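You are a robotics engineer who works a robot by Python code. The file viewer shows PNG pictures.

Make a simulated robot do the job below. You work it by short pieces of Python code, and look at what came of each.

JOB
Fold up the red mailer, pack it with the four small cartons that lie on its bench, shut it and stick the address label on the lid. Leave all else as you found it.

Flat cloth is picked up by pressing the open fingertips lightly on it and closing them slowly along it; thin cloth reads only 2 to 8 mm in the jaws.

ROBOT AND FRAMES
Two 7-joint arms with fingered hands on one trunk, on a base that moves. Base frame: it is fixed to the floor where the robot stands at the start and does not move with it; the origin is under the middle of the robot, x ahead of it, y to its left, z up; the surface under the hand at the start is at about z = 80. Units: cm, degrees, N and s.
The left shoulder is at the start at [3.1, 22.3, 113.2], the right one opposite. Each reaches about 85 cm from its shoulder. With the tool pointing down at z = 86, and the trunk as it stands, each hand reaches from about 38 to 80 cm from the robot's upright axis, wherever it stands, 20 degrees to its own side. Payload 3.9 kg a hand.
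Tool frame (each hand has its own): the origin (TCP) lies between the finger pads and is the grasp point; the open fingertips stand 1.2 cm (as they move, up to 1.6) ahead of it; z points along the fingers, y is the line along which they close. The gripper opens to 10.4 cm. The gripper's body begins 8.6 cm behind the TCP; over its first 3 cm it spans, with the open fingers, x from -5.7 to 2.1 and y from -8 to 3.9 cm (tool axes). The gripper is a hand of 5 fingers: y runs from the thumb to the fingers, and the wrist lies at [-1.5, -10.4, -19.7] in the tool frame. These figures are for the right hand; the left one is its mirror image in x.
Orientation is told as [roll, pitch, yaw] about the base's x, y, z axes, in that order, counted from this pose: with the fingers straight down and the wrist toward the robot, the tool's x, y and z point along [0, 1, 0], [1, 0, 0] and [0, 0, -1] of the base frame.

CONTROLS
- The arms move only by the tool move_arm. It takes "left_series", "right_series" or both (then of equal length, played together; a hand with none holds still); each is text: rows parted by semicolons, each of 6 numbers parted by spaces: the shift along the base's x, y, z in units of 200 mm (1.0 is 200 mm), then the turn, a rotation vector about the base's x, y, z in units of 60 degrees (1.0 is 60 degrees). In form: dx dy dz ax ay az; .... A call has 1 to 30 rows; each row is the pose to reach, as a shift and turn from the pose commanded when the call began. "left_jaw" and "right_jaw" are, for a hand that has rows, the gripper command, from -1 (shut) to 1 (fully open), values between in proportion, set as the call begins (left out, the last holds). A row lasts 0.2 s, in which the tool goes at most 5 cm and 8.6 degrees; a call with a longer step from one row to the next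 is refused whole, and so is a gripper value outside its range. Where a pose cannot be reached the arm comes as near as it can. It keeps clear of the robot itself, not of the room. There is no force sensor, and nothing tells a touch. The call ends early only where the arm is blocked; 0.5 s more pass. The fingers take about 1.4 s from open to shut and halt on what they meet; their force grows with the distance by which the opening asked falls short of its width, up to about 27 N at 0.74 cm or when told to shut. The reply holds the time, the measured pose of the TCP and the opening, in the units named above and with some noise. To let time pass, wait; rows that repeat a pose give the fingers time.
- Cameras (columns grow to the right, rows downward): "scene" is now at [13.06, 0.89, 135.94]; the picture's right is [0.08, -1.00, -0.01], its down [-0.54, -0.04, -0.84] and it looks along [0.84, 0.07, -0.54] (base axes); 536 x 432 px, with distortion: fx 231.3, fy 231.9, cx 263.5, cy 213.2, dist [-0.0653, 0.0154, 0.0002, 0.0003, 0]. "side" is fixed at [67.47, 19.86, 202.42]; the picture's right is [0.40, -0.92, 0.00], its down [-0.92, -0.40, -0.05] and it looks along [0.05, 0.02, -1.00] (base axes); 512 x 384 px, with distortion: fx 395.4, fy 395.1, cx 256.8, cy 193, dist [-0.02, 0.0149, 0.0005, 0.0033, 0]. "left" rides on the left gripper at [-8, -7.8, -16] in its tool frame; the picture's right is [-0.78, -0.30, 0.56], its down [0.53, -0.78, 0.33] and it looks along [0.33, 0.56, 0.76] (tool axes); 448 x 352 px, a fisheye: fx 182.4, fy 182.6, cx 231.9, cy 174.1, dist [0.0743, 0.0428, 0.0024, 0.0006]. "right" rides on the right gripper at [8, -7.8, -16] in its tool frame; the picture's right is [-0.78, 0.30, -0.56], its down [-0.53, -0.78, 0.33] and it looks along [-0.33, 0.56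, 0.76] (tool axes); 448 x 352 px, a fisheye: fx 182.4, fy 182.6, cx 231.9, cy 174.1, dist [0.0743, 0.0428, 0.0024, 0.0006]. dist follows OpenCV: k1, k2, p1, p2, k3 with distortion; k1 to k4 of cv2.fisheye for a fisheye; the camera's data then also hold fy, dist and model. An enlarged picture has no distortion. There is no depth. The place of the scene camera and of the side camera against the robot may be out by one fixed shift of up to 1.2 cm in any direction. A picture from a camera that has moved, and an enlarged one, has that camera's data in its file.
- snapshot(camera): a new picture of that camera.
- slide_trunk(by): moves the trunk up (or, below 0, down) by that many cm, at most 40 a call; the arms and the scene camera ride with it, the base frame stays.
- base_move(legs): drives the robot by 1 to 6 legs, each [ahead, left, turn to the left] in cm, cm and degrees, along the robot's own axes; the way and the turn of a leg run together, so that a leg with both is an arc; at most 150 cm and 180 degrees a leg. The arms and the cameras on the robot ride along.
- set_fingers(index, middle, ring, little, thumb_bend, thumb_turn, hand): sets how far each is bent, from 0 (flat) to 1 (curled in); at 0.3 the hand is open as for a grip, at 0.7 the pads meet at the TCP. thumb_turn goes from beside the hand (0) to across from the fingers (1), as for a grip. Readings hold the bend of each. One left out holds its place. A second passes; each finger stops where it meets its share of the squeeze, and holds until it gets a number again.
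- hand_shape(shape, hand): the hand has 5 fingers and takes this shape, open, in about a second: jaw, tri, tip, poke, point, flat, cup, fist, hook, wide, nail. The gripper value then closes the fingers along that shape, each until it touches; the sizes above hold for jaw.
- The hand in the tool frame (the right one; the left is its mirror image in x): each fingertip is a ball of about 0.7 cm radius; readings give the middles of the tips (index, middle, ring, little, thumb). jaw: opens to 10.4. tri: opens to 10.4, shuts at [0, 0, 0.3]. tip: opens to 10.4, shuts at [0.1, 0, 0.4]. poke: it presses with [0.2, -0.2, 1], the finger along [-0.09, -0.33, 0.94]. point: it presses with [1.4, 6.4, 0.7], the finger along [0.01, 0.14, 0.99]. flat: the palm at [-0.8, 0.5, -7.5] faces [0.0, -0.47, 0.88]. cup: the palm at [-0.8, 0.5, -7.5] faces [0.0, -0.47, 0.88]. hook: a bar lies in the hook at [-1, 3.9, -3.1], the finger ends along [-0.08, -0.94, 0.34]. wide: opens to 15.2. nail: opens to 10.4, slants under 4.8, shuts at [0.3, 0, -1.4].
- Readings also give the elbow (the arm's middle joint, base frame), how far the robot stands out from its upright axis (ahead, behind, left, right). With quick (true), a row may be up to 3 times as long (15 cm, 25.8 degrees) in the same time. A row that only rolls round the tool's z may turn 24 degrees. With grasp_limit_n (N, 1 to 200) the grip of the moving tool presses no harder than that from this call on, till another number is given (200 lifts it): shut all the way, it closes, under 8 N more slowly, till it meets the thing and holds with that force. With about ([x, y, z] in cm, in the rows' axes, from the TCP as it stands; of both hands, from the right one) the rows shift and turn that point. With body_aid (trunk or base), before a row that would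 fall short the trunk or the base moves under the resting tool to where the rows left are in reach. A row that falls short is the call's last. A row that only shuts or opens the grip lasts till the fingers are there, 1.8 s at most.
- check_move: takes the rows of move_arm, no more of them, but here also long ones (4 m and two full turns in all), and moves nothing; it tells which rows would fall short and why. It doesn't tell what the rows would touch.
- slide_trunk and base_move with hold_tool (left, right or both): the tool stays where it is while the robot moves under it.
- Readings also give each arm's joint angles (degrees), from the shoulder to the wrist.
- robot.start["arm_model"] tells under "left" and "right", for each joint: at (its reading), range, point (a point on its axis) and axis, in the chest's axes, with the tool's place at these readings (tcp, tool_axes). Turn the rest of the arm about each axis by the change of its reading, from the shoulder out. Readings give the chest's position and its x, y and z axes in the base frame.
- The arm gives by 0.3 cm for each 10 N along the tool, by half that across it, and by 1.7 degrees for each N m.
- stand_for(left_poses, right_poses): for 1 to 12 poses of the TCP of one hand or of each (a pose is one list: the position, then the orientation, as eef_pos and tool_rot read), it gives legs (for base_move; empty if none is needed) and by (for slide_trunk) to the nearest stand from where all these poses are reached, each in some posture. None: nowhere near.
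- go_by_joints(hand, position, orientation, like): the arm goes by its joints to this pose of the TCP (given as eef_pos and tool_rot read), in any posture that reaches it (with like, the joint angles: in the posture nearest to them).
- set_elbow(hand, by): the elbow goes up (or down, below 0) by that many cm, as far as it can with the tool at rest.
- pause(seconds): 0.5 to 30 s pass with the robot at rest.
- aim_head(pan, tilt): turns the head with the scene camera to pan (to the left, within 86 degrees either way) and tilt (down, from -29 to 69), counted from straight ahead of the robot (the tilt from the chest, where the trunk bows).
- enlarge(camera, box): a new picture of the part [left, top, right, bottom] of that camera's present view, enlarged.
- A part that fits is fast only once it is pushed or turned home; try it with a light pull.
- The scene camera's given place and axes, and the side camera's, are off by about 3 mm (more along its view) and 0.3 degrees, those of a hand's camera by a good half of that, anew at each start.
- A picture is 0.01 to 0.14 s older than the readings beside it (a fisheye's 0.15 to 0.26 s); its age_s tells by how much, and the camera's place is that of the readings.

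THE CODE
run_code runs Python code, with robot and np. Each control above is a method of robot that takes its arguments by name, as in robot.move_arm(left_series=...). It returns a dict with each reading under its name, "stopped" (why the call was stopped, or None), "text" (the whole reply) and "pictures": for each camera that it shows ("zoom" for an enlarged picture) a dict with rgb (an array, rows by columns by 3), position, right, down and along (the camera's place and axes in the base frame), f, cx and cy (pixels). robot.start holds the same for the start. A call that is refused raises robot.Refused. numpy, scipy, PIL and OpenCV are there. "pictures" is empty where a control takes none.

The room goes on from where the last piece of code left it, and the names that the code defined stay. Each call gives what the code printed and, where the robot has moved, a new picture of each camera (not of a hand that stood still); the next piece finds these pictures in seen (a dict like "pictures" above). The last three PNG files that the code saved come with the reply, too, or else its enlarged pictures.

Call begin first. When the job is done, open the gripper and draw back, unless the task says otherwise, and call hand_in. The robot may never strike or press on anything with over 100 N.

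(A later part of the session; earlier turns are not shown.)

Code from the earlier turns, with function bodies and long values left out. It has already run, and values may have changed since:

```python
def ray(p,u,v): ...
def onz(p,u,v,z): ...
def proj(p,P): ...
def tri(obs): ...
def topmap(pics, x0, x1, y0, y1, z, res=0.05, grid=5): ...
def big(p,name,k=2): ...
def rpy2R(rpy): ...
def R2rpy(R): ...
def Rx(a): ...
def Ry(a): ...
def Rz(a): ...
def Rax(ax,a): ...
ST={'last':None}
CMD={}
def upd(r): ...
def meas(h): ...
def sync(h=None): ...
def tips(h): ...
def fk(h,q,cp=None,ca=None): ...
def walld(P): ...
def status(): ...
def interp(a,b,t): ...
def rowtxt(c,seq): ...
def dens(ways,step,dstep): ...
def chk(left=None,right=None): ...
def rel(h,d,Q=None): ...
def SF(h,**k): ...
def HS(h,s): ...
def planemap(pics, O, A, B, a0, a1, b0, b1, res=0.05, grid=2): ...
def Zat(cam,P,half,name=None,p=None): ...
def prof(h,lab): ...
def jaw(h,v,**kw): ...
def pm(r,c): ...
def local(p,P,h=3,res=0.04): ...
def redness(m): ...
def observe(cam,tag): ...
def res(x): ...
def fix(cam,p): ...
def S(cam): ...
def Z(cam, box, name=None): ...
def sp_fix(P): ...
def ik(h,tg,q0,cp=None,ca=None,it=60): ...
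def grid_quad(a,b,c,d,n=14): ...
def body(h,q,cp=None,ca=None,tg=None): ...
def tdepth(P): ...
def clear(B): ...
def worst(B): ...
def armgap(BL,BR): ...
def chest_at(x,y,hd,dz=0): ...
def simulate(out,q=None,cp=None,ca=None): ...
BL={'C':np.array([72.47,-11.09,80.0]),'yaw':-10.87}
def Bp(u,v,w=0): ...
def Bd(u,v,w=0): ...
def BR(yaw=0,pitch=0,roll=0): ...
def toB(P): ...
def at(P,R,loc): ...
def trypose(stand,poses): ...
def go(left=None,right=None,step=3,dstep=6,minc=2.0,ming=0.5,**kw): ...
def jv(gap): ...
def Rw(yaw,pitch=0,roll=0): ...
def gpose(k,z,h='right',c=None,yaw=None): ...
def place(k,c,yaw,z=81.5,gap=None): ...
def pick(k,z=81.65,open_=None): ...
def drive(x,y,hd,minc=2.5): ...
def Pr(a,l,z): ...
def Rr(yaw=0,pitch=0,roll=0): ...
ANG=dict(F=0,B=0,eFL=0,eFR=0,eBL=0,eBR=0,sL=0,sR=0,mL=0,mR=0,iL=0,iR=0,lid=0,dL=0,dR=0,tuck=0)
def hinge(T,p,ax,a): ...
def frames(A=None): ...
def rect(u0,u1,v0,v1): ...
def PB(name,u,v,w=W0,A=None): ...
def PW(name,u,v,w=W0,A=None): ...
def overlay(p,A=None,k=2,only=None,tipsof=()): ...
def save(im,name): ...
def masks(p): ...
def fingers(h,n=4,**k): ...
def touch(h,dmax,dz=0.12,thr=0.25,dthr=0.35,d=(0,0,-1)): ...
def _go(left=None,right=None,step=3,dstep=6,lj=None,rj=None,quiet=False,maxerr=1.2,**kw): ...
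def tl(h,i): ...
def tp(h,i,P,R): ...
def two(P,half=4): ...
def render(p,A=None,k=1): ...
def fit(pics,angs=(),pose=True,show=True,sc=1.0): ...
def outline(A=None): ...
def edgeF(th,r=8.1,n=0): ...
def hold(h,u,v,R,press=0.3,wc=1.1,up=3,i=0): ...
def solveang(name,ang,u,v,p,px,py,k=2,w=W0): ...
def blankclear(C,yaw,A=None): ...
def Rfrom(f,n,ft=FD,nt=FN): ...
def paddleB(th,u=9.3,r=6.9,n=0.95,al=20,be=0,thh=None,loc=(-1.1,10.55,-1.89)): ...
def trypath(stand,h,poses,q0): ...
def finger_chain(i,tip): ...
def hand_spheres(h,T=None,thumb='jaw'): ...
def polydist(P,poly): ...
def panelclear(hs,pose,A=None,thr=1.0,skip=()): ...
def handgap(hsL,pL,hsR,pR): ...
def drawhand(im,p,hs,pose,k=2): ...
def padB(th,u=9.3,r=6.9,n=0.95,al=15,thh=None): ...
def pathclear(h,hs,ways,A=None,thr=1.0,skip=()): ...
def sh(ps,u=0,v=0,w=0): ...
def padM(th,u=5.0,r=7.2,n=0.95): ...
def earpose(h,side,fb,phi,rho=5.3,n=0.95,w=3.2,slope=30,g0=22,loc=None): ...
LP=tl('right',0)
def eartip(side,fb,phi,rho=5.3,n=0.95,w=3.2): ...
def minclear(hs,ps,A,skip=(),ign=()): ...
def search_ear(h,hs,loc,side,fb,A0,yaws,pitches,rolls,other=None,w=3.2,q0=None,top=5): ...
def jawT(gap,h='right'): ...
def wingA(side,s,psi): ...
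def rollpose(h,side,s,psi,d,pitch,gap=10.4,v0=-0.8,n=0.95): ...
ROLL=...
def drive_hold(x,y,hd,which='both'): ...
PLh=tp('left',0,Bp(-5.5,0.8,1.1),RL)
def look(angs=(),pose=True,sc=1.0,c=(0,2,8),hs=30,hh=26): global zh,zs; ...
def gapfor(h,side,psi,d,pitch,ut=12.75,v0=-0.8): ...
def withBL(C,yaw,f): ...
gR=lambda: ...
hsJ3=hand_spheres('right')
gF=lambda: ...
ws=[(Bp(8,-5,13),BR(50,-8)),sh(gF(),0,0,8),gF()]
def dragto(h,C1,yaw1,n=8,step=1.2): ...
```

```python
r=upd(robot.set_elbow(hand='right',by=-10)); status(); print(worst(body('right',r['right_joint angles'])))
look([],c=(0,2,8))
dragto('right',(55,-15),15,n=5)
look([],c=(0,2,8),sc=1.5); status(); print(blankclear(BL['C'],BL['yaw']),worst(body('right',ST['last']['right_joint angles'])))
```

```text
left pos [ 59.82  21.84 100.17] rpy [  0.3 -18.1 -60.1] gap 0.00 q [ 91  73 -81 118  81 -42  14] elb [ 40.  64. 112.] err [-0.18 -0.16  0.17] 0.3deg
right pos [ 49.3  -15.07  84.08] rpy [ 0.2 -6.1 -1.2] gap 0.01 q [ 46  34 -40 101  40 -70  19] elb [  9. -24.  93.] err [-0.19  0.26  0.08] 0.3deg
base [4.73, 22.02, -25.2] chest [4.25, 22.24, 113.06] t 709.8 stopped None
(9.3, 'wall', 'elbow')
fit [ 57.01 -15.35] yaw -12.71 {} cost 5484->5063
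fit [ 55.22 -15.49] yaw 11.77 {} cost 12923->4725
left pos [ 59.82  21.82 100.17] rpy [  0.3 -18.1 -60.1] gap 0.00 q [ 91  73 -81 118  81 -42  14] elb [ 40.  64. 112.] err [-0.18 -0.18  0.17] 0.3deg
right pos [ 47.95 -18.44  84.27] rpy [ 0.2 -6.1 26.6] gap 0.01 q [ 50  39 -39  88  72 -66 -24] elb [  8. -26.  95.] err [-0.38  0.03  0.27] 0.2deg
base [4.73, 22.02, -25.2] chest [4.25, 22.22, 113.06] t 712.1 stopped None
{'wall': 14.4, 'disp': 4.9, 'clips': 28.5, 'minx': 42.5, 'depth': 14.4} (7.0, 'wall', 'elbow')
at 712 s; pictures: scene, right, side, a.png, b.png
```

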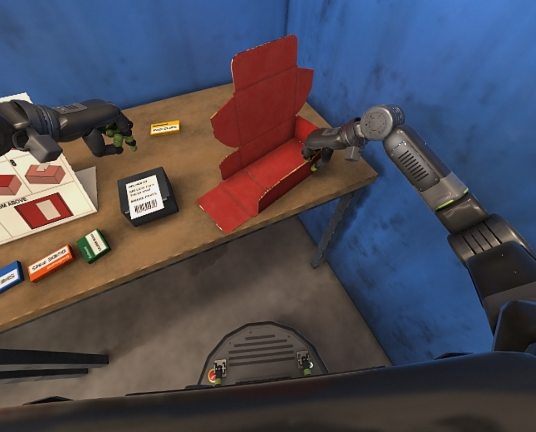

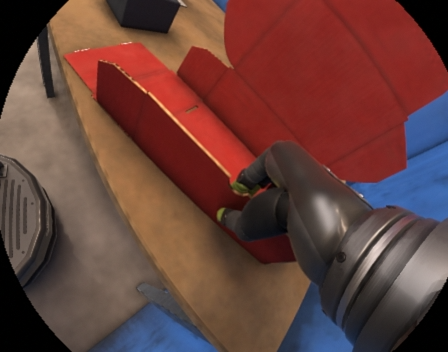

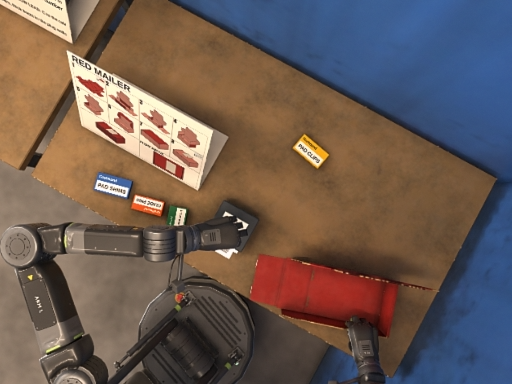

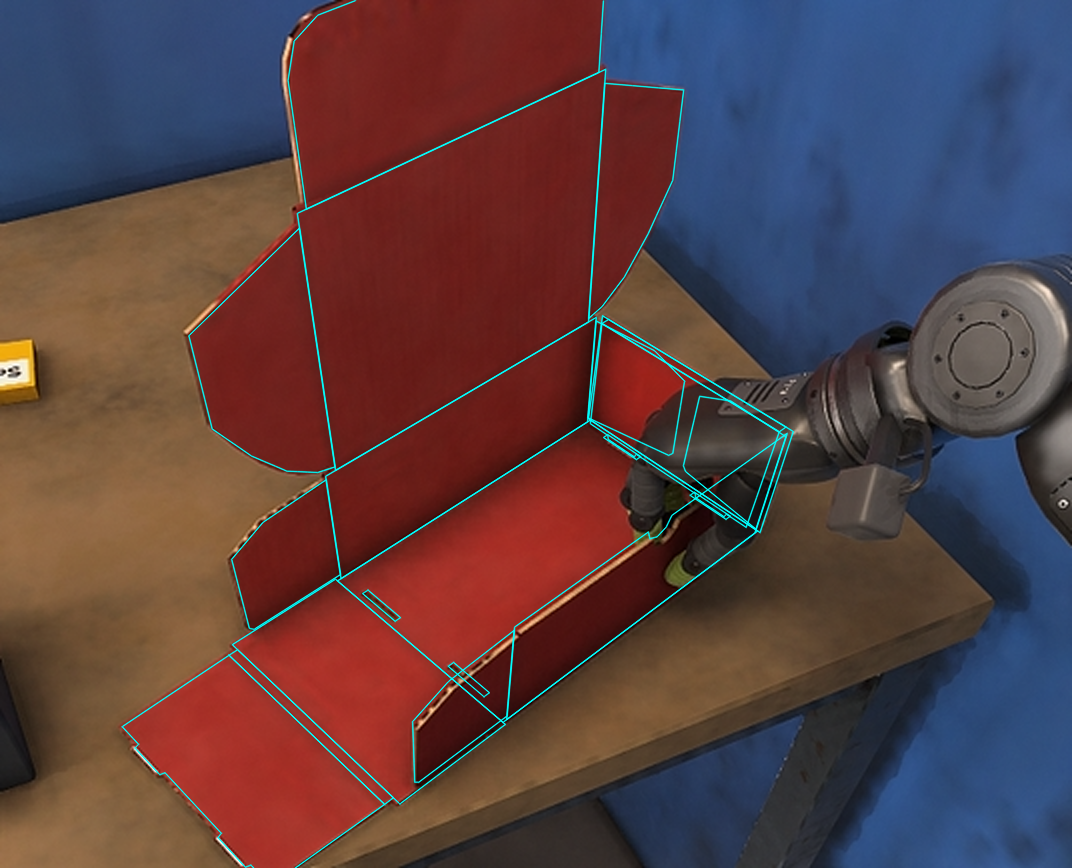

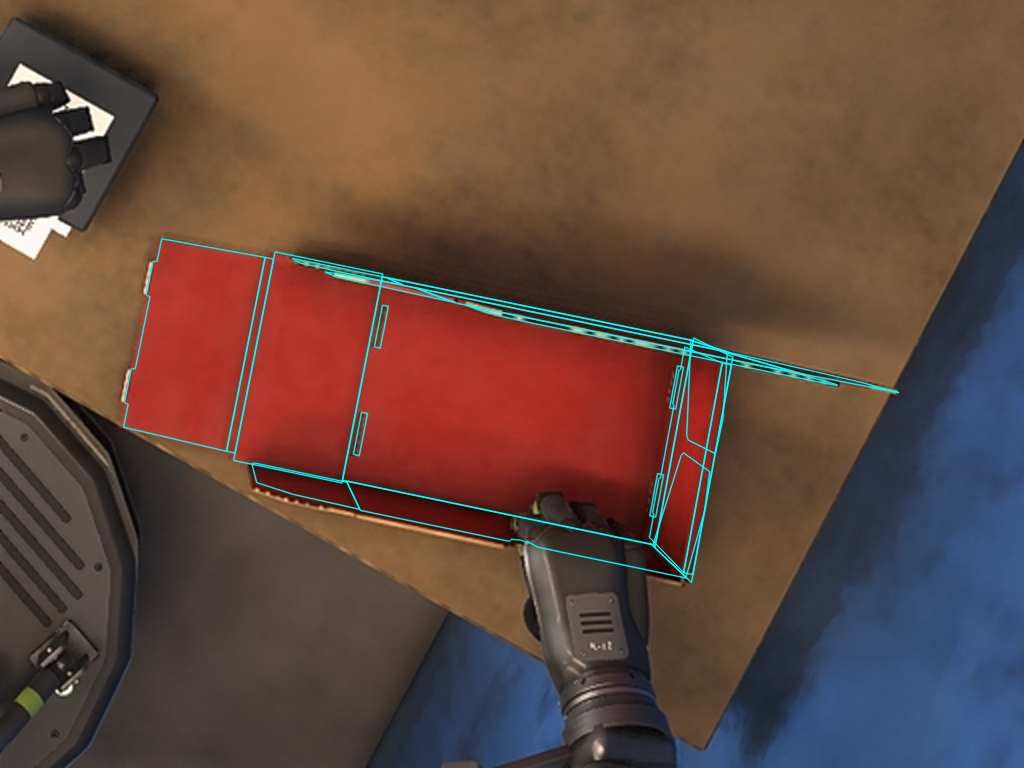

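```python
hsJL=hand_spheres('left',jawT(10.4,'left'))
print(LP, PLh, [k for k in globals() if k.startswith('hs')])
LPL=np.array(LP)*[-1,1,1]
PK=np.array([0.2,-0.3,0.25])
def evalpose():
    print('BL',BL)
    P0=rollpose('left','L',0,0,5.5,-80)
    print(' under',panelclear(hsJL,sh(P0,0,0,-3),wingA('L',0,0),thr=3))
    for x in ROLL[:8]:
        c=panelclear(hsJL,rollpose('left','L',*x),dict(wingA('L',x[0],x[1]),eFL=83,eBL=83),thr=2.5,skip=('indextip','middletip','ringtip','index2','middle2','ring2'))
        c={k:v for k,v in c.items() if k in('TABLE','disp','WALL','label')}
        if c: print('  ',x,c)
    st=(4.73,22.02,-25.2)
    trypath(st,'left',[sh(P0,0,0,-3)]+[rollpose('left','L',*x) for x in ROLL[0::3]]+[rollpose('left','L',90,180,4.8,0,gap=1)],[-18,19,-32,81,18,66,-12])
    trypath(st,'right',[at(Bp(5.5,0.8,1),BR(-2,-12),PK)],ST['last']['right_joint angles'])
    trypath(st,'left',[at(eartip('L','B',p),BR(-72,-18,-30),LPL) for p in (0,60,122)]+[at(eartip('L','F',p),BR(-95,-22,22),LPL) for p in (0,60,122)],[30,10,-30,116,16,-80,20])
for C,y in [((53,-4),48),((53,-2),55)]: withBL(C,y,evalpose)
```

```text
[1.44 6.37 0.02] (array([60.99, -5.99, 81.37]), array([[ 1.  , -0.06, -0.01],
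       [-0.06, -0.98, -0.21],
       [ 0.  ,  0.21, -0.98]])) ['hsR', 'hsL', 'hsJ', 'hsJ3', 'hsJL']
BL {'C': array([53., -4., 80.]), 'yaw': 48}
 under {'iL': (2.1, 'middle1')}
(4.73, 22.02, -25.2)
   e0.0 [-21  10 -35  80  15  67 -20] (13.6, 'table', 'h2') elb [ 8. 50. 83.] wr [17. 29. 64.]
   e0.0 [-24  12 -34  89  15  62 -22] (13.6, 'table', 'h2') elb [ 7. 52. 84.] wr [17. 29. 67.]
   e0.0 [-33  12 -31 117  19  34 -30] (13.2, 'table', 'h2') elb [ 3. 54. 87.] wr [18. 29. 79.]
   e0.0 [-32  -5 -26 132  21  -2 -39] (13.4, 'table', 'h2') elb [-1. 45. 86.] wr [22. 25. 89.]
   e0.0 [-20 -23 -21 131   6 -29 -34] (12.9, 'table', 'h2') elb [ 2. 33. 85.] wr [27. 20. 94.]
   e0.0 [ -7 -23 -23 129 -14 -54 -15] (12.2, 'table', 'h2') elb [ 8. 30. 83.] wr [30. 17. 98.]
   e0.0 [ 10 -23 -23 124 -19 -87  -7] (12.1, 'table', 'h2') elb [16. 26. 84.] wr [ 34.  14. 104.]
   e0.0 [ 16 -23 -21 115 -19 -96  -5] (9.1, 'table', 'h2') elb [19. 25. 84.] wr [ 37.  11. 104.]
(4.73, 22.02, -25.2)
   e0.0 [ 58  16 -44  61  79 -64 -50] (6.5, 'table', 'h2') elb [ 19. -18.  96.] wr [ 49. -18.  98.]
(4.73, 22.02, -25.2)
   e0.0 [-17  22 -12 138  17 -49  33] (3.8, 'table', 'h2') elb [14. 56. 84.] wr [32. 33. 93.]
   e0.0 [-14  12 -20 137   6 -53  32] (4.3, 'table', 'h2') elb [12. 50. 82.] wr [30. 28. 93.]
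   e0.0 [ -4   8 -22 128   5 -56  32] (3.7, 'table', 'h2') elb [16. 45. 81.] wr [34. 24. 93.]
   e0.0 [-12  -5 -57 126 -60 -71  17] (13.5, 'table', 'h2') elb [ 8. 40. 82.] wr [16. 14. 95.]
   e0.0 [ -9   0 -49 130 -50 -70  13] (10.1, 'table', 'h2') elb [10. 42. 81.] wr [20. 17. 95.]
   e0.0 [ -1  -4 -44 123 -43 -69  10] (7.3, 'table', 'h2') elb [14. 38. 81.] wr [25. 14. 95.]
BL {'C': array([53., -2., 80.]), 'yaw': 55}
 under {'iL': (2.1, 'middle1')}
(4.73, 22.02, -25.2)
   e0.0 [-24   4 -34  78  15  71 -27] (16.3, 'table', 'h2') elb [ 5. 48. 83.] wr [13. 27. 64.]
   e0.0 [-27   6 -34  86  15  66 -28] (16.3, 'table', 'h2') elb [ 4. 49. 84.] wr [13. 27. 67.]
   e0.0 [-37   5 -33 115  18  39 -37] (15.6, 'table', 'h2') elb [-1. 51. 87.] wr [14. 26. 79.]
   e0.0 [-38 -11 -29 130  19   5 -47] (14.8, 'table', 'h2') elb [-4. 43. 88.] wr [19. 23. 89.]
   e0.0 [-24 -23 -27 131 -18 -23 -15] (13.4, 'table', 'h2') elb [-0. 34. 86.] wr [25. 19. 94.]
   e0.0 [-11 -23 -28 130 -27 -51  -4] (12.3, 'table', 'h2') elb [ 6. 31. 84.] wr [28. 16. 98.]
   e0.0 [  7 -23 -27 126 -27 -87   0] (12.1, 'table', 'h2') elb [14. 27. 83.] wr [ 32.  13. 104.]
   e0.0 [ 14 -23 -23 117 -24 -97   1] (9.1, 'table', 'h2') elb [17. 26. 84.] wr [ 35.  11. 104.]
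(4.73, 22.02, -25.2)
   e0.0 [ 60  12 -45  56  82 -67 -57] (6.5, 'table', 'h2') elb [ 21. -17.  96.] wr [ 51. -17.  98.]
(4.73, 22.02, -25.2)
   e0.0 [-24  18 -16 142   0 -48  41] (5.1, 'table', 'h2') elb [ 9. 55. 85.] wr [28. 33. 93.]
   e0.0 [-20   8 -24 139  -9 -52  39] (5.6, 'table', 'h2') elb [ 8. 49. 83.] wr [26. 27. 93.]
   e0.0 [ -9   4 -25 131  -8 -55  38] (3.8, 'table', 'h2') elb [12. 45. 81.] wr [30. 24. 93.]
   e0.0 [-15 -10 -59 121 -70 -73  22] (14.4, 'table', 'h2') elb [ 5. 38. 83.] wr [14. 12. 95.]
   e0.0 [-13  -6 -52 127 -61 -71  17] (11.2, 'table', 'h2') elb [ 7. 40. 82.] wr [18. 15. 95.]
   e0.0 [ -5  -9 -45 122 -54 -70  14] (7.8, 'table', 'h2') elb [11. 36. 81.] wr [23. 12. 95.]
at 712 s; pictures: none, as the robot has not moved
```

```python
dragto('right',(54,-12),30,n=4)
look([],c=(0,2,8),sc=1.5); print(blankclear(BL['C'],BL['yaw']),worst(body('right',ST['last']['right_joint angles'])))
dragto('right',(53.3,-5),47,n=5)
look([],c=(0,2,8),sc=1.5); status(); print(blankclear(BL['C'],BL['yaw']),worst(body('right',ST['last']['right_joint angles'])))
```

```text
fit [ 54.13 -11.91] yaw 28.44 {} cost 7782->4516
{'wall': 18.3, 'disp': 5.8, 'clips': 31.2, 'minx': 34.3, 'depth': 13.0} (8.0, 'wall', 'elbow')
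fit [52.78 -4.59] yaw 50.60 {} cost 11335->3850
left pos [ 59.82  21.83 100.17] rpy [  0.3 -18.1 -60.1] gap 0.00 q [ 91  73 -81 118  81 -42  14] elb [ 40.  64. 112.] err [-0.18 -0.17  0.17] 0.3deg
right pos [ 49.13 -11.6   84.21] rpy [ 0.1 -6.1 63.7] gap 0.01 q [ 59  27 -43  72  88 -82 -60] elb [ 15. -23.  97.] err [-0.33  0.04  0.21] 0.3deg
base [4.73, 22.02, -25.2] chest [4.24, 22.23, 113.07] t 716.7 stopped None
{'wall': 26.5, 'disp': 9.7, 'clips': 24.9, 'minx': 26.2, 'depth': 11.0} (9.4, 'table', 'h2')
at 717 s; pictures: scene, right, side, a.png, b.png
```

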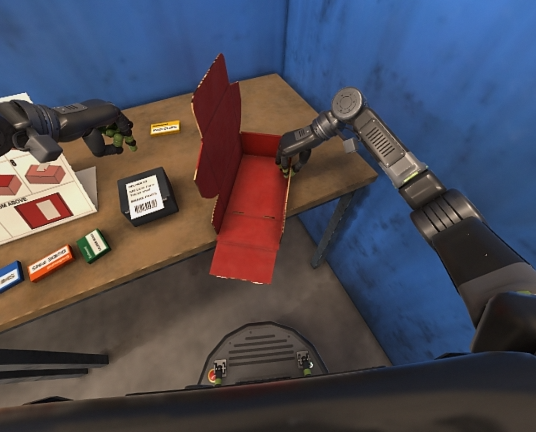

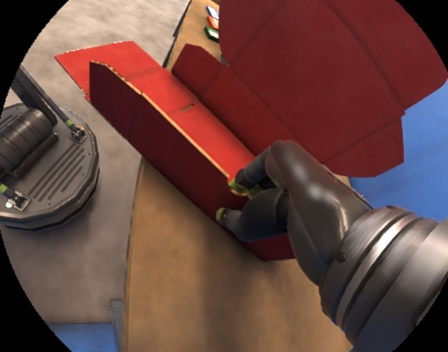

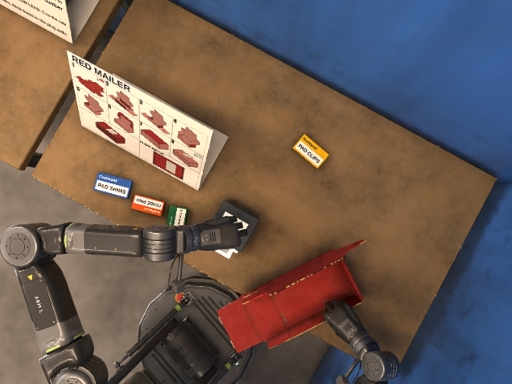

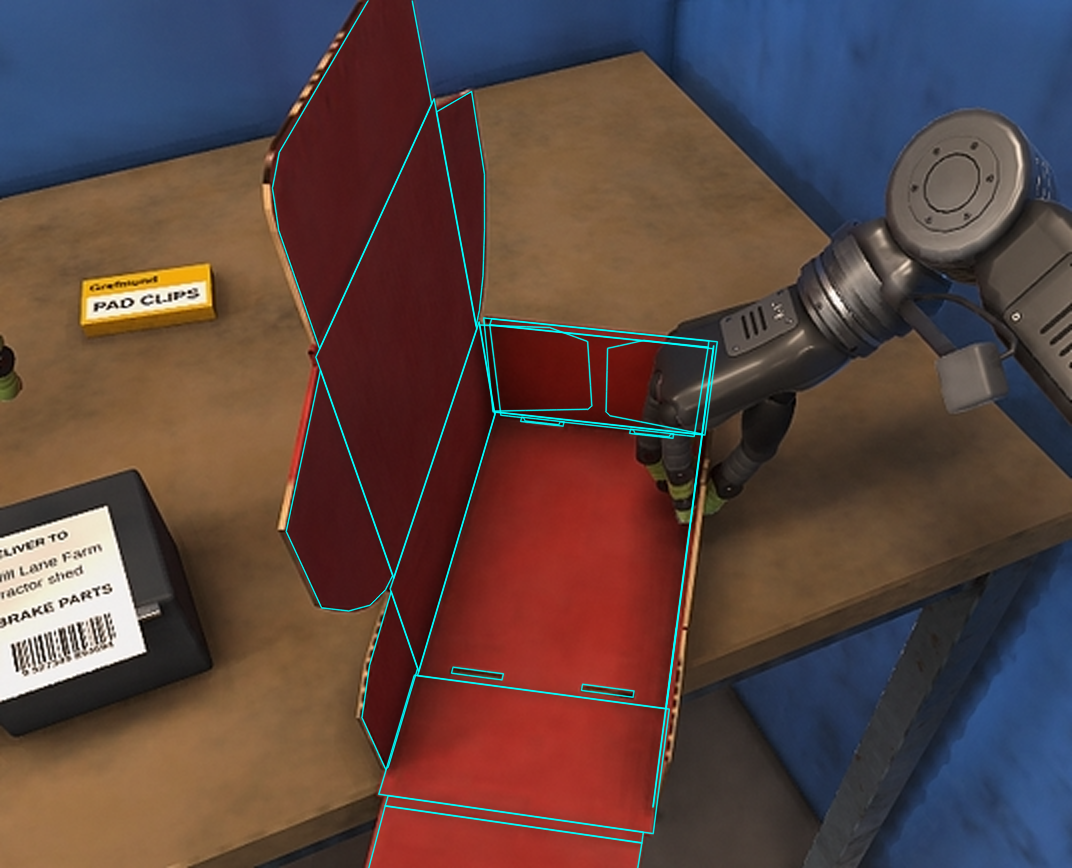

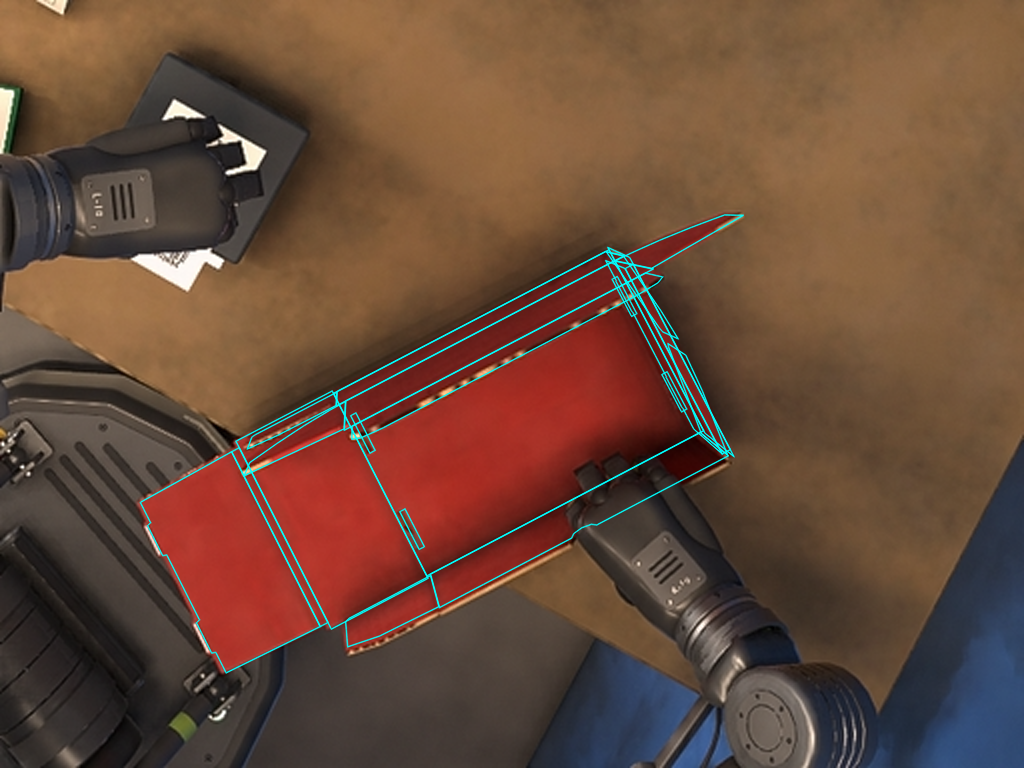

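```python
jaw('right',jv(3.0)); upd(robot.pause(seconds=0.5))
go(right=[rel('right',(0,0,3)),rel('right',(0,0,9.5))],step=2,quiet=True)
HS('right','poke'); sync()
look(['B'],c=(0,2,8),sc=1.5)
ANG['F']=87
hsR=hand_spheres('right',thumb='poke'); print(ST['last']['right_fingertips'])
RH=[]
for u in (2,3,4):
  for yw in (-15,0,15,30):
    for pt in (-12,):
        ps=tp('right',0,Bp(u,0.8,0.9),BR(yw,pt))
        m=min(minclear(hsR,ps,dict(wingA('L',90,p),eFL=90,eBL=90),skip=('indextip','index2'),ign=('base',)) for p in (36,70,90,110))
        g=min(handgap(hsR,ps,hsJL,rollpose('left','L',*x)) for x in ROLL[9:])
        q,e=ik('right',ps,ST['last']['right_joint angles'])
        print(u,yw,pt,m,g,np.round(q),round(e,2))
```

```text
fit [52.76 -4.6 ] yaw 50.59 {'B': 86.6} cost 3045->2900
[[0.31, -0.11, 0.12], [-0.9, -0.42, -4.23], [-2.47, -0.7, -4.92], [-3.81, -0.84, -5.47], [1.48, 0.21, -3.72]]
2 -15 -12 (-1.5, 'iL', 'cam') (2.8, 'cam', 'index0') [ 51.  22. -44.  81.  67. -59. -28.] 0.03
2 0 -12 (0.7, 'iL', 'cam') (5.0, 'palm', 'middle2') [ 55.  19. -43.  70.  79. -67. -50.] 0.0
2 15 -12 (1.9, 'TABLE', 'thumb2') (5.0, 'index0', 'ringtip') [ 61.  14. -43.  56.  87. -77. -69.] 0.03
2 30 -12 (1.9, 'TABLE', 'thumb2') (4.8, 'index0', 'middle2') [ 68.   7. -45.  36.  91. -88. -88.] 0.03
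3 -15 -12 (-1.9, 'iL', 'cam') (3.1, 'cam', 'index0') [ 52.  21. -44.  78.  68. -59. -30.] 0.03
3 0 -12 (1.2, 'iL', 'cam') (6.0, 'palm', 'middle2') [ 56.  18. -43.  67.  80. -67. -52.] 0.0
3 15 -12 (1.9, 'TABLE', 'thumb2') (6.0, 'index0', 'ringtip') [ 62.  13. -43.  52.  88. -78. -71.] 0.0
3 30 -12 (1.9, 'TABLE', 'thumb2') (5.8, 'index0', 'middle2') [ 71.   5. -45.  29.  91. -88. -92.] 0.02
4 -15 -12 (-1.6, 'iL', 'cam') (3.6, 'cam', 'index0') [ 53.  20. -44.  75.  69. -59. -32.] 0.02
4 0 -12 (1.3, 'iR', 'little0') (6.6, 'cam', 'indextip') [ 58.  17. -43.  63.  81. -67. -54.] 0.0
4 15 -12 (1.7, 'iR', 'palm') (7.0, 'index0', 'ringtip') [ 64.  11. -43.  47.  88. -78. -74.] 0.01
4 30 -12 (1.7, 'iR', 'littletip') (6.8, 'index0', 'middle2') [ 76.   1. -45.  16.  91. -89. -99.] 0.03
at 723 s; pictures: scene, right, side, a.png, b.png
```

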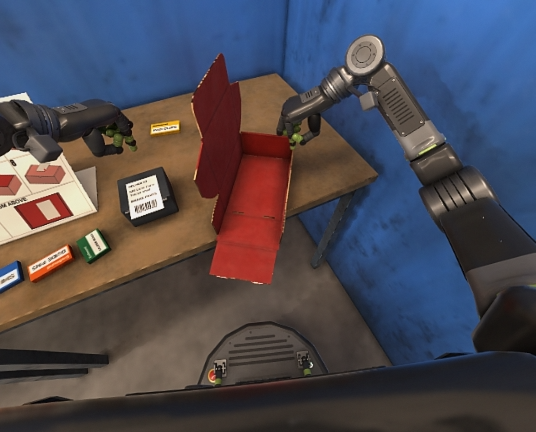

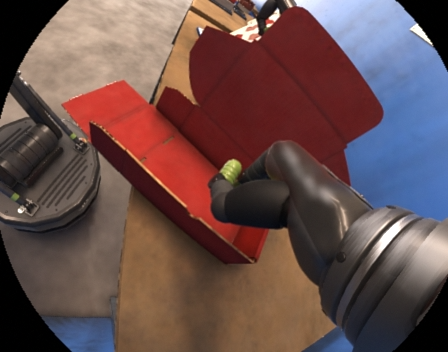

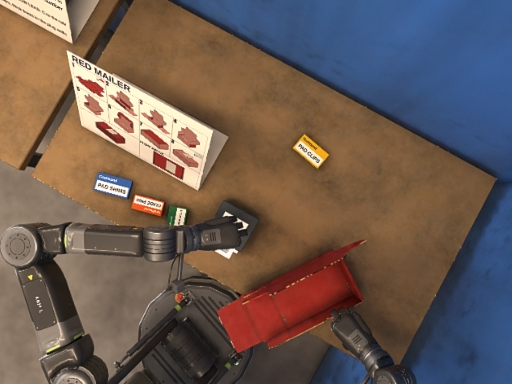

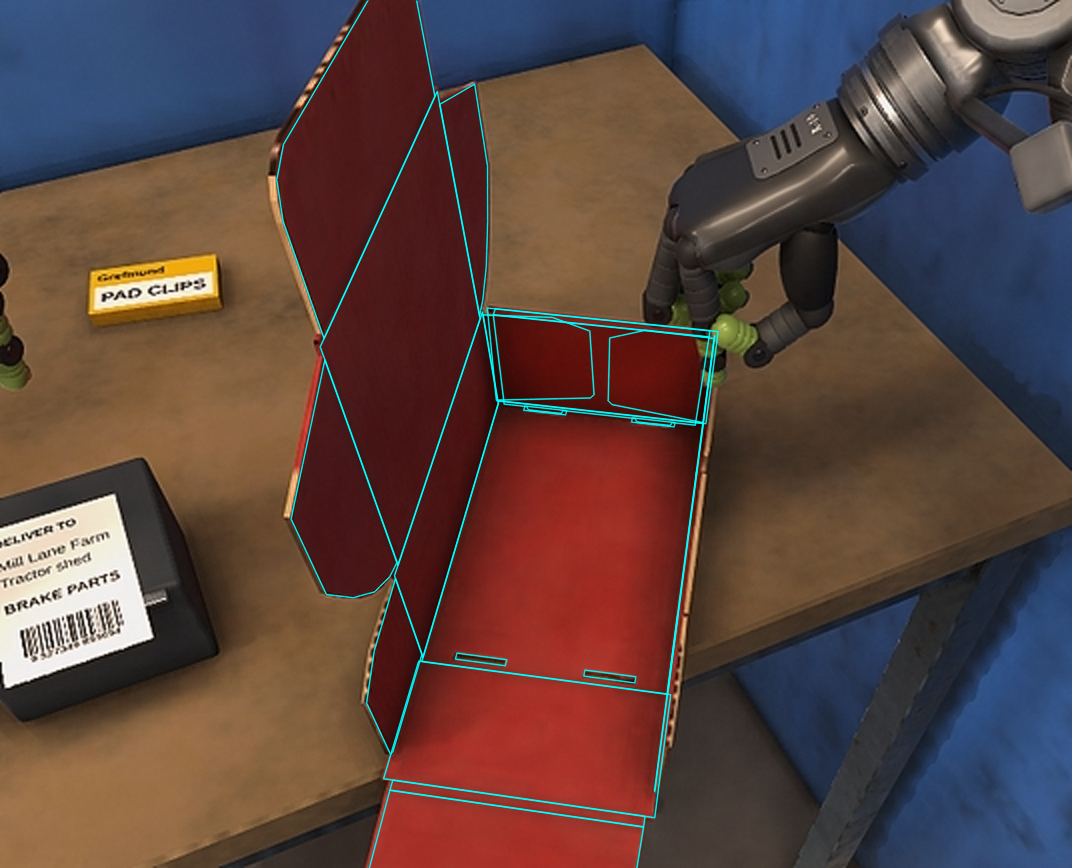

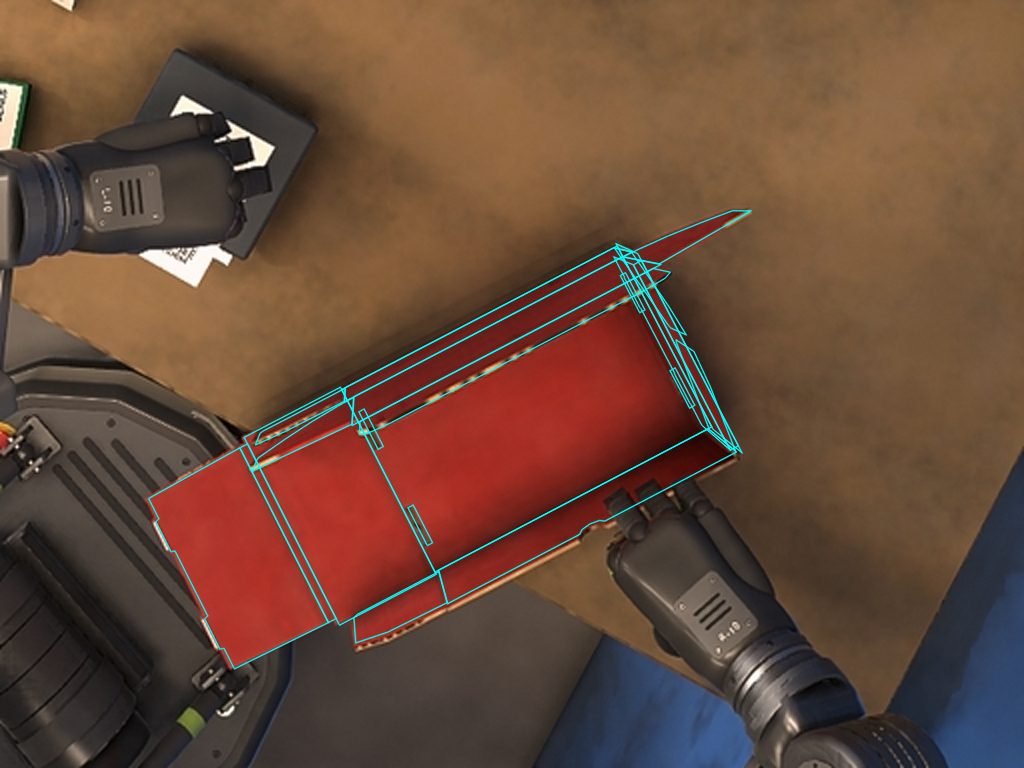

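```python
RR=BR(10,-12)
ws=[tp('right',0,Bp(3.3,-2,13.5),RR),tp('right',0,Bp(3.3,0.8,11),RR),tp('right',0,Bp(3.3,0.8,4.1),RR)]
print(pathclear('right',hsR,ws,skip=('indextip',)))
go(right=ws,quiet=True)
hold('right',3.3,0.8,RR,press=0.62)
PRh=meas('right')
HS('left','point'); 
hsP=hand_spheres('left',thumb='point'); LPL=np.array(ST['last']['left_fingertips'][0]); print(LPL, ST['last']['left_fingertips'])
status()
print('back'); search_ear('left',hsP,LPL,'L','B',{},[-60,-72,-85],[-12,-18,-25],[-20,-30,-40],other=(hsR,PRh),q0=[-17,22,-12,138,17,-49,33])
print('front'); search_ear('left',hsP,LPL,'L','F',{'eBL':83},[-80,-95,-105],[-12,-22,-30],[10,22,30],other=(hsR,PRh),q0=[-12,-5,-57,126,-60,-71,17])
```

```text
{}
hold right [3.22 0.91 0.92] err [0.09 0.11 0.52]
[-1.32  6.61 -0.24] [[-1.32, 6.61, -0.24], [0.92, -0.8, -5.17], [2.37, -1.09, -5.51], [3.72, -1.17, -6.15], [-1.86, 3.33, -2.54]]
left pos [ 59.81  21.81 100.07] rpy [  0.3 -18.1 -60.1] gap 0.00 q [ 91  73 -81 118  80 -42  14] elb [ 41.  64. 112.] err [-0.03 -0.02 -0.09] 0.0deg
right pos [56.02 -6.14 81.19] rpy [ -0.2 -12.3  60.6] gap 0.00 q [ 60  15 -42  56  86 -74 -66] elb [ 20. -17.  96.] err [0.12 0.14 0.48] 0.4deg
base [4.73, 22.02, -25.2] chest [4.18, 22.41, 113.2] t 728.4 stopped None
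back
(0.8, 'eBL', 'index1') (-72, -12, -40) [ -4   7 -21 128  13 -56  37] (2.9, 'table', 'h2') (10.4, 'thumbtip', 'indextip')
(0.8, 'eBL', 'index1') (-85, -18, -30) [  2  17 -24 126  20 -54  29] (3.4, 'table', 'h2') (10.4, 'thumbtip', 'indextip')
(0.6, 'eBL', 'index1') (-60, -12, -40) [-11  -8 -22 128  -7 -54  38] (3.0, 'table', 'h2') (10.4, 'thumbtip', 'indextip')
(0.6, 'eBL', 'index1') (-72, -12, -30) [ -2   3 -25 130   0 -66  36] (4.2, 'table', 'h2') (10.4, 'thumbtip', 'indextip')
(0.5, 'eBL', 'index1') (-72, -18, -30) [ -6   2 -24 128  -2 -56  32] (3.5, 'table', 'h2') (10.4, 'thumbtip', 'indextip')
front
(0.8, 'eFL', 'index1') (-95, -22, 30) [ -2 -10 -48 116 -59 -70  13] (7.6, 'table', 'h2') (10.4, 'thumbtip', 'indextip')
(0.7, 'eFL', 'index1') (-80, -22, 22) [ -5 -19 -47 111 -69 -74  24] (7.9, 'table', 'h2') (10.4, 'thumbtip', 'indextip')
(0.7, 'eFL', 'index1') (-95, -12, 30) [  0 -18 -45 117 -55 -79  -1] (8.3, 'table', 'h2') (10.4, 'thumbtip', 'indextip')
(0.5, 'eFL', 'index1') (-80, -12, 22) [  1 -23 -45 112 -62 -85  14] (8.5, 'table', 'h2') (10.3, 'cam', 'index0')
(0.5, 'eFL', 'index1') (-80, -22, 30) [ -4 -22 -48 105 -77 -77  24] (8.0, 'table', 'h2') (10.4, 'thumbtip', 'indextip')
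at 728 s; pictures: scene, right, side
```

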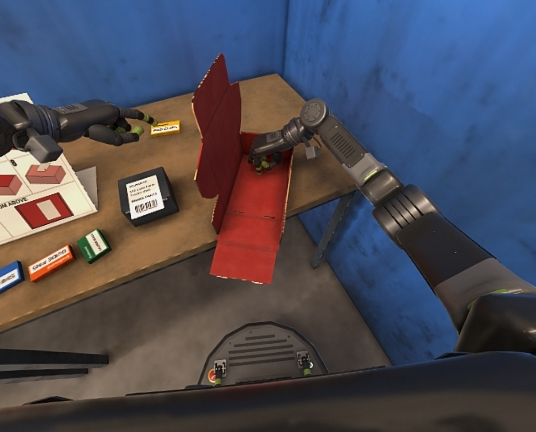

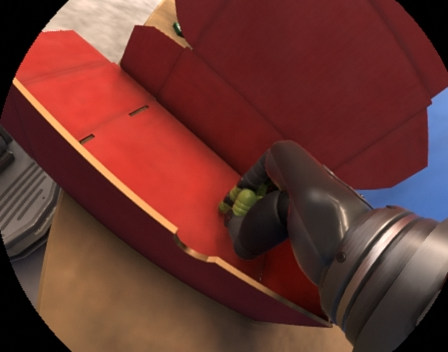

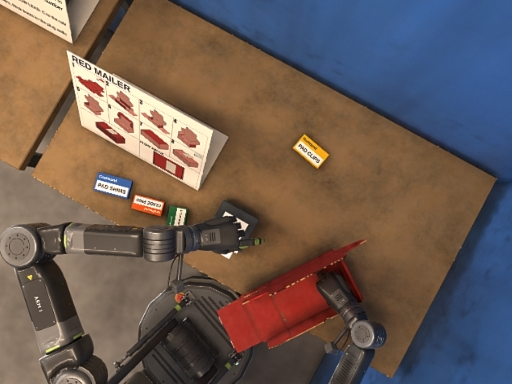

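```python
HS('left','flat'); HS('left','point')
hsP=hand_spheres('left',thumb='point'); LPL=np.array(ST['last']['left_fingertips'][0]); print(ST['last']['left_fingertips'])
r=upd(robot.set_elbow(hand='left',by=-20)); status(); print(worst(body('left',r['left_joint angles'])))
look([],c=(0,2,8))
RB=BR(-72,-16,-30)
ws=[(np.array([48,22,98.]),Rw(-40,-16,-10)),at(Bp(-18,14,11),RB,LPL),at(Bp(-17.5,12,5),RB,LPL),at(eartip('L','B',0,n=2.2),RB,LPL)]
print(pathclear('left',hsP,ws,thr=2))
print(simulate(dens({'left':ws},2,5)))
```

```text
[[-1.42, 6.82, -0.18], [0.96, -0.73, -5.18], [2.4, -1.08, -5.69], [3.84, -1.12, -6.1], [-1.55, 3.84, -2.55]]
left pos [ 59.83  21.84 100.1 ] rpy [  0.2 -18.1 -60.2] gap 0.00 q [ 40  38  -3 118  62 -86  -2] elb [41. 52. 93.] err [-0.01  0.01 -0.06] 0.2deg
right pos [56.18 -6.09 81.34] rpy [ -0.4 -12.3  60.8] gap 0.00 q [ 60  14 -42  56  86 -74 -65] elb [ 20. -18.  96.] err [0.28 0.19 0.63] 0.5deg
base [4.73, 22.02, -25.2] chest [4.2, 22.42, 113.2] t 732.7 stopped None
(7.0, 'table', 'elbow')
fit [52.81 -4.53] yaw 50.57 {} cost 6400->6022
{'eBL': (1.1, 'indextip', 34, 35)}
({'left': array([-15.78,  25.97, -17.36, 140.19,   7.81, -51.69,  44.68]), 'right': array([ 60.3,  14.5, -42.4,  56.3,  85.8, -73.9, -65.4])}, {'left': (4.0, 'table', 'h2')}, {'left': np.float64(2.8)}, (26.7, 'h2', 'h2'))
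at 733 s; pictures: scene, side, a.png, b.png
```

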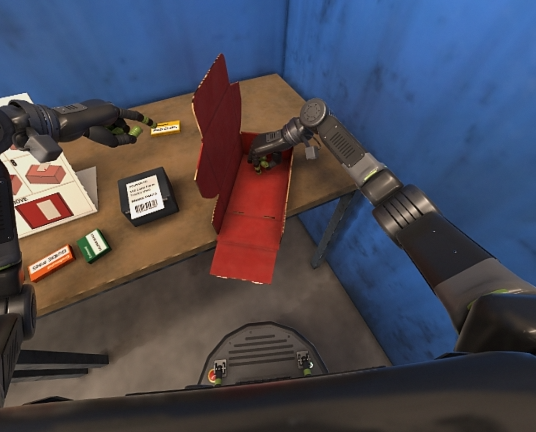

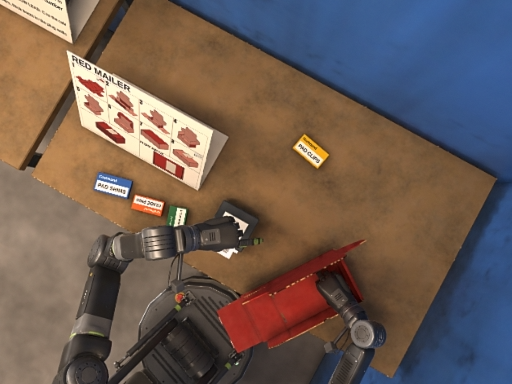

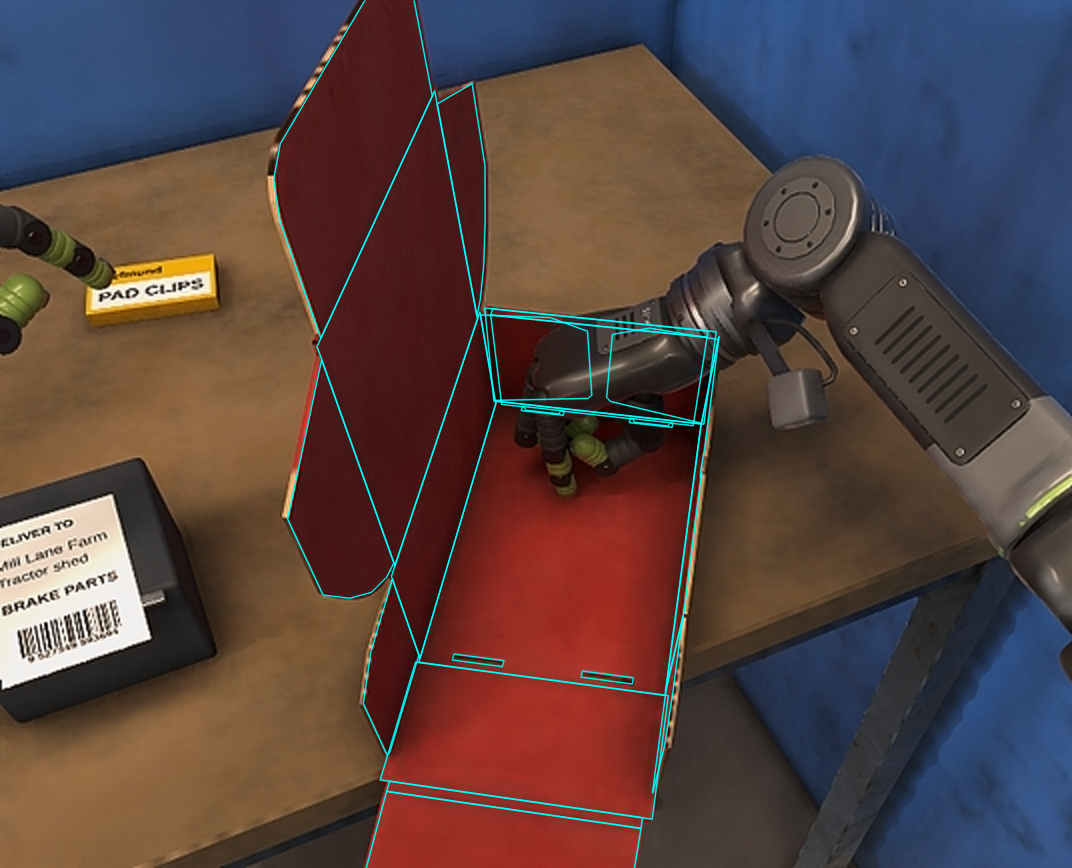

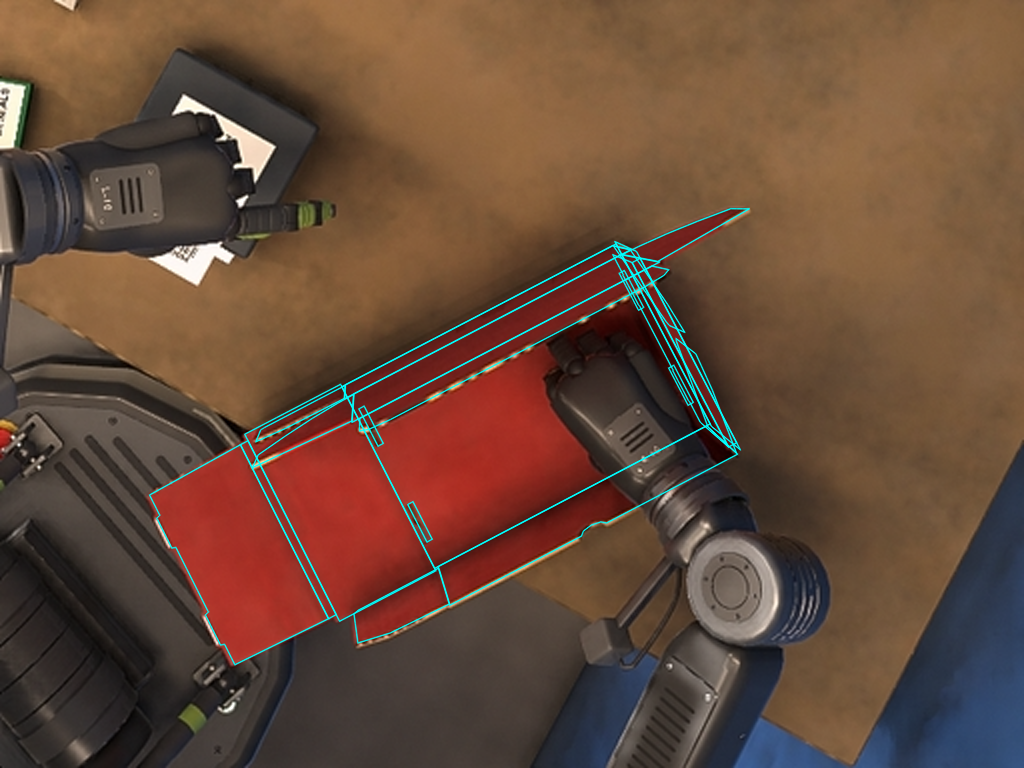

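```python
rng=np.random.default_rng(1)
def evalpath(h,hs,ws,A=None,skip=(),ign=()):
    c=pathclear(h,hs,ws,A,thr=3,skip=skip)
    for k in ign: c.pop(k,None)
    m=min([(v[0],k,v[1]) for k,v in c.items()]+[(3,'','')])
    q,W,E,G=simulate(dens({h:ws},2.5,6))
    return m,W[h],E[h],G,np.round(q[h]).astype(int)
end=at(eartip('L','B',0,n=2.6),RB,LPL)
for w1,w2 in [(((-12,17,14),(-95,-14,-15)),((-15,13.5,6),(-80,-14,-28))),
              (((-13,16,12),(-90,-10,-20)),((-15.5,13,5),(-78,-14,-30))),
              (((-12,16,12),(-90,-6,-20)),((-15,12.5,5),(-75,-12,-30)))]:
    ws=[at(Bp(*w1[0]),BR(*w1[1]),LPL),at(Bp(*w2[0]),BR(*w2[1]),LPL),end]
    print(w1,w2,evalpath('left',hsP,ws))
```

```text
((-12, 17, 14), (-95, -14, -15)) ((-15, 13.5, 6), (-80, -14, -28)) ((1.5, 'disp', 'little1'), (2.7, 'disp', 'h2'), 0, (26.3, 'h2', 'h2'), array([-20,   8,  -7, 140,  18, -56,  20]))
((-13, 16, 12), (-90, -10, -20)) ((-15.5, 13, 5), (-78, -14, -30)) ((1.5, 'eBL', 'indextip'), (2.9, 'disp', 'h2'), 0, (26.3, 'h2', 'h2'), array([-20,   9,  -7, 140,  18, -56,  21]))
((-12, 16, 12), (-90, -6, -20)) ((-15, 12.5, 5), (-75, -12, -30)) ((1.5, 'eBL', 'indextip'), (3.0, 'disp', 'h2'), 0, (25.3, 'h2', 'h2'), array([-19,  13,  -9, 140,  16, -54,  27]))
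at 733 s; pictures: none, as the robot has not moved
```

```python
ws=[at(Bp(-12,16,12),BR(-90,-6,-20),LPL),at(Bp(-15,12.5,5),BR(-75,-12,-30),LPL),end]
go(left=ws[0],step=2.5)
go(left=ws[1:],step=2)
status(); print(toB(tips('left')))
look([],c=(-10,4,6),hs=24,hh=22)
```

```text
plan {'left': (6.3, 'table', 'elbow')} {'left': 0} (25.6, 'h2', 'h2') {'left': array([ 19,  32,  -3, 133,  51, -90,  27])}
left pos [49.4  21.09 90.75] rpy [-20.5  -6.2 -39.3] gap 0.00 q [ 19  32  -1 133  52 -90  26] elb [33. 53. 86.] err [0.08 0.4  0.11] 0.5deg
right pos [56.09 -6.11 81.29] rpy [ -0.3 -12.2  60.8] gap 0.00 q [ 60  14 -42  56  86 -74 -65] elb [ 20. -17.  96.] err [0.19 0.17 0.58] 0.4deg
base [4.73, 22.02, -25.2] chest [4.16, 22.42, 113.22] t 734.4 stopped None
  clearance left (7.7, 'disp', 'h2')
plan {'left': (3.0, 'disp', 'h2')} {'left': 0} (25.3, 'h2', 'h2') {'left': array([-19,  13,  -9, 140,  16, -55,  26])}
left pos [41.05 17.93 80.41] rpy [-30.1 -16.1 -21.6] gap 0.00 q [-20  13  -7 140  19 -54  24] elb [10. 52. 83.] err [ 0.18  0.51 -0.08] 0.2deg
right pos [55.93 -6.07 81.2 ] rpy [ -0.1 -12.1  60.6] gap 0.00 q [ 60  15 -42  56  86 -74 -65] elb [ 20. -18.  96.] err [0.03 0.21 0.49] 0.1deg
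base [4.73, 22.02, -25.2] chest [4.1, 22.41, 113.17] t 737.2 stopped None
  clearance left (3.8, 'table', 'h2')
left pos [41.05 17.93 80.41] rpy [-30.1 -16.1 -21.6] gap 0.00 q [-20  13  -7 140  19 -54  24] elb [10. 52. 83.] err [ 0.18  0.51 -0.08] 0.2deg
right pos [55.93 -6.07 81.2 ] rpy [ -0.1 -12.1  60.6] gap 0.00 q [ 60  15 -42  56  86 -74 -65] elb [ 20. -18.  96.] err [0.03 0.21 0.49] 0.1deg
base [4.73, 22.02, -25.2] chest [4.1, 22.41, 113.17] t 737.2 stopped None
[[-17.55  10.5    2.78]
 [-26.29  12.82   4.45]
 [-26.97  14.33   4.15]
 [-27.29  15.51   3.88]
 [-21.37  10.3    4.37]]
fit [52.77 -4.56] yaw 50.61 {} cost 8443->8280
at 737 s; pictures: scene, left, side, a.png, b.png
```

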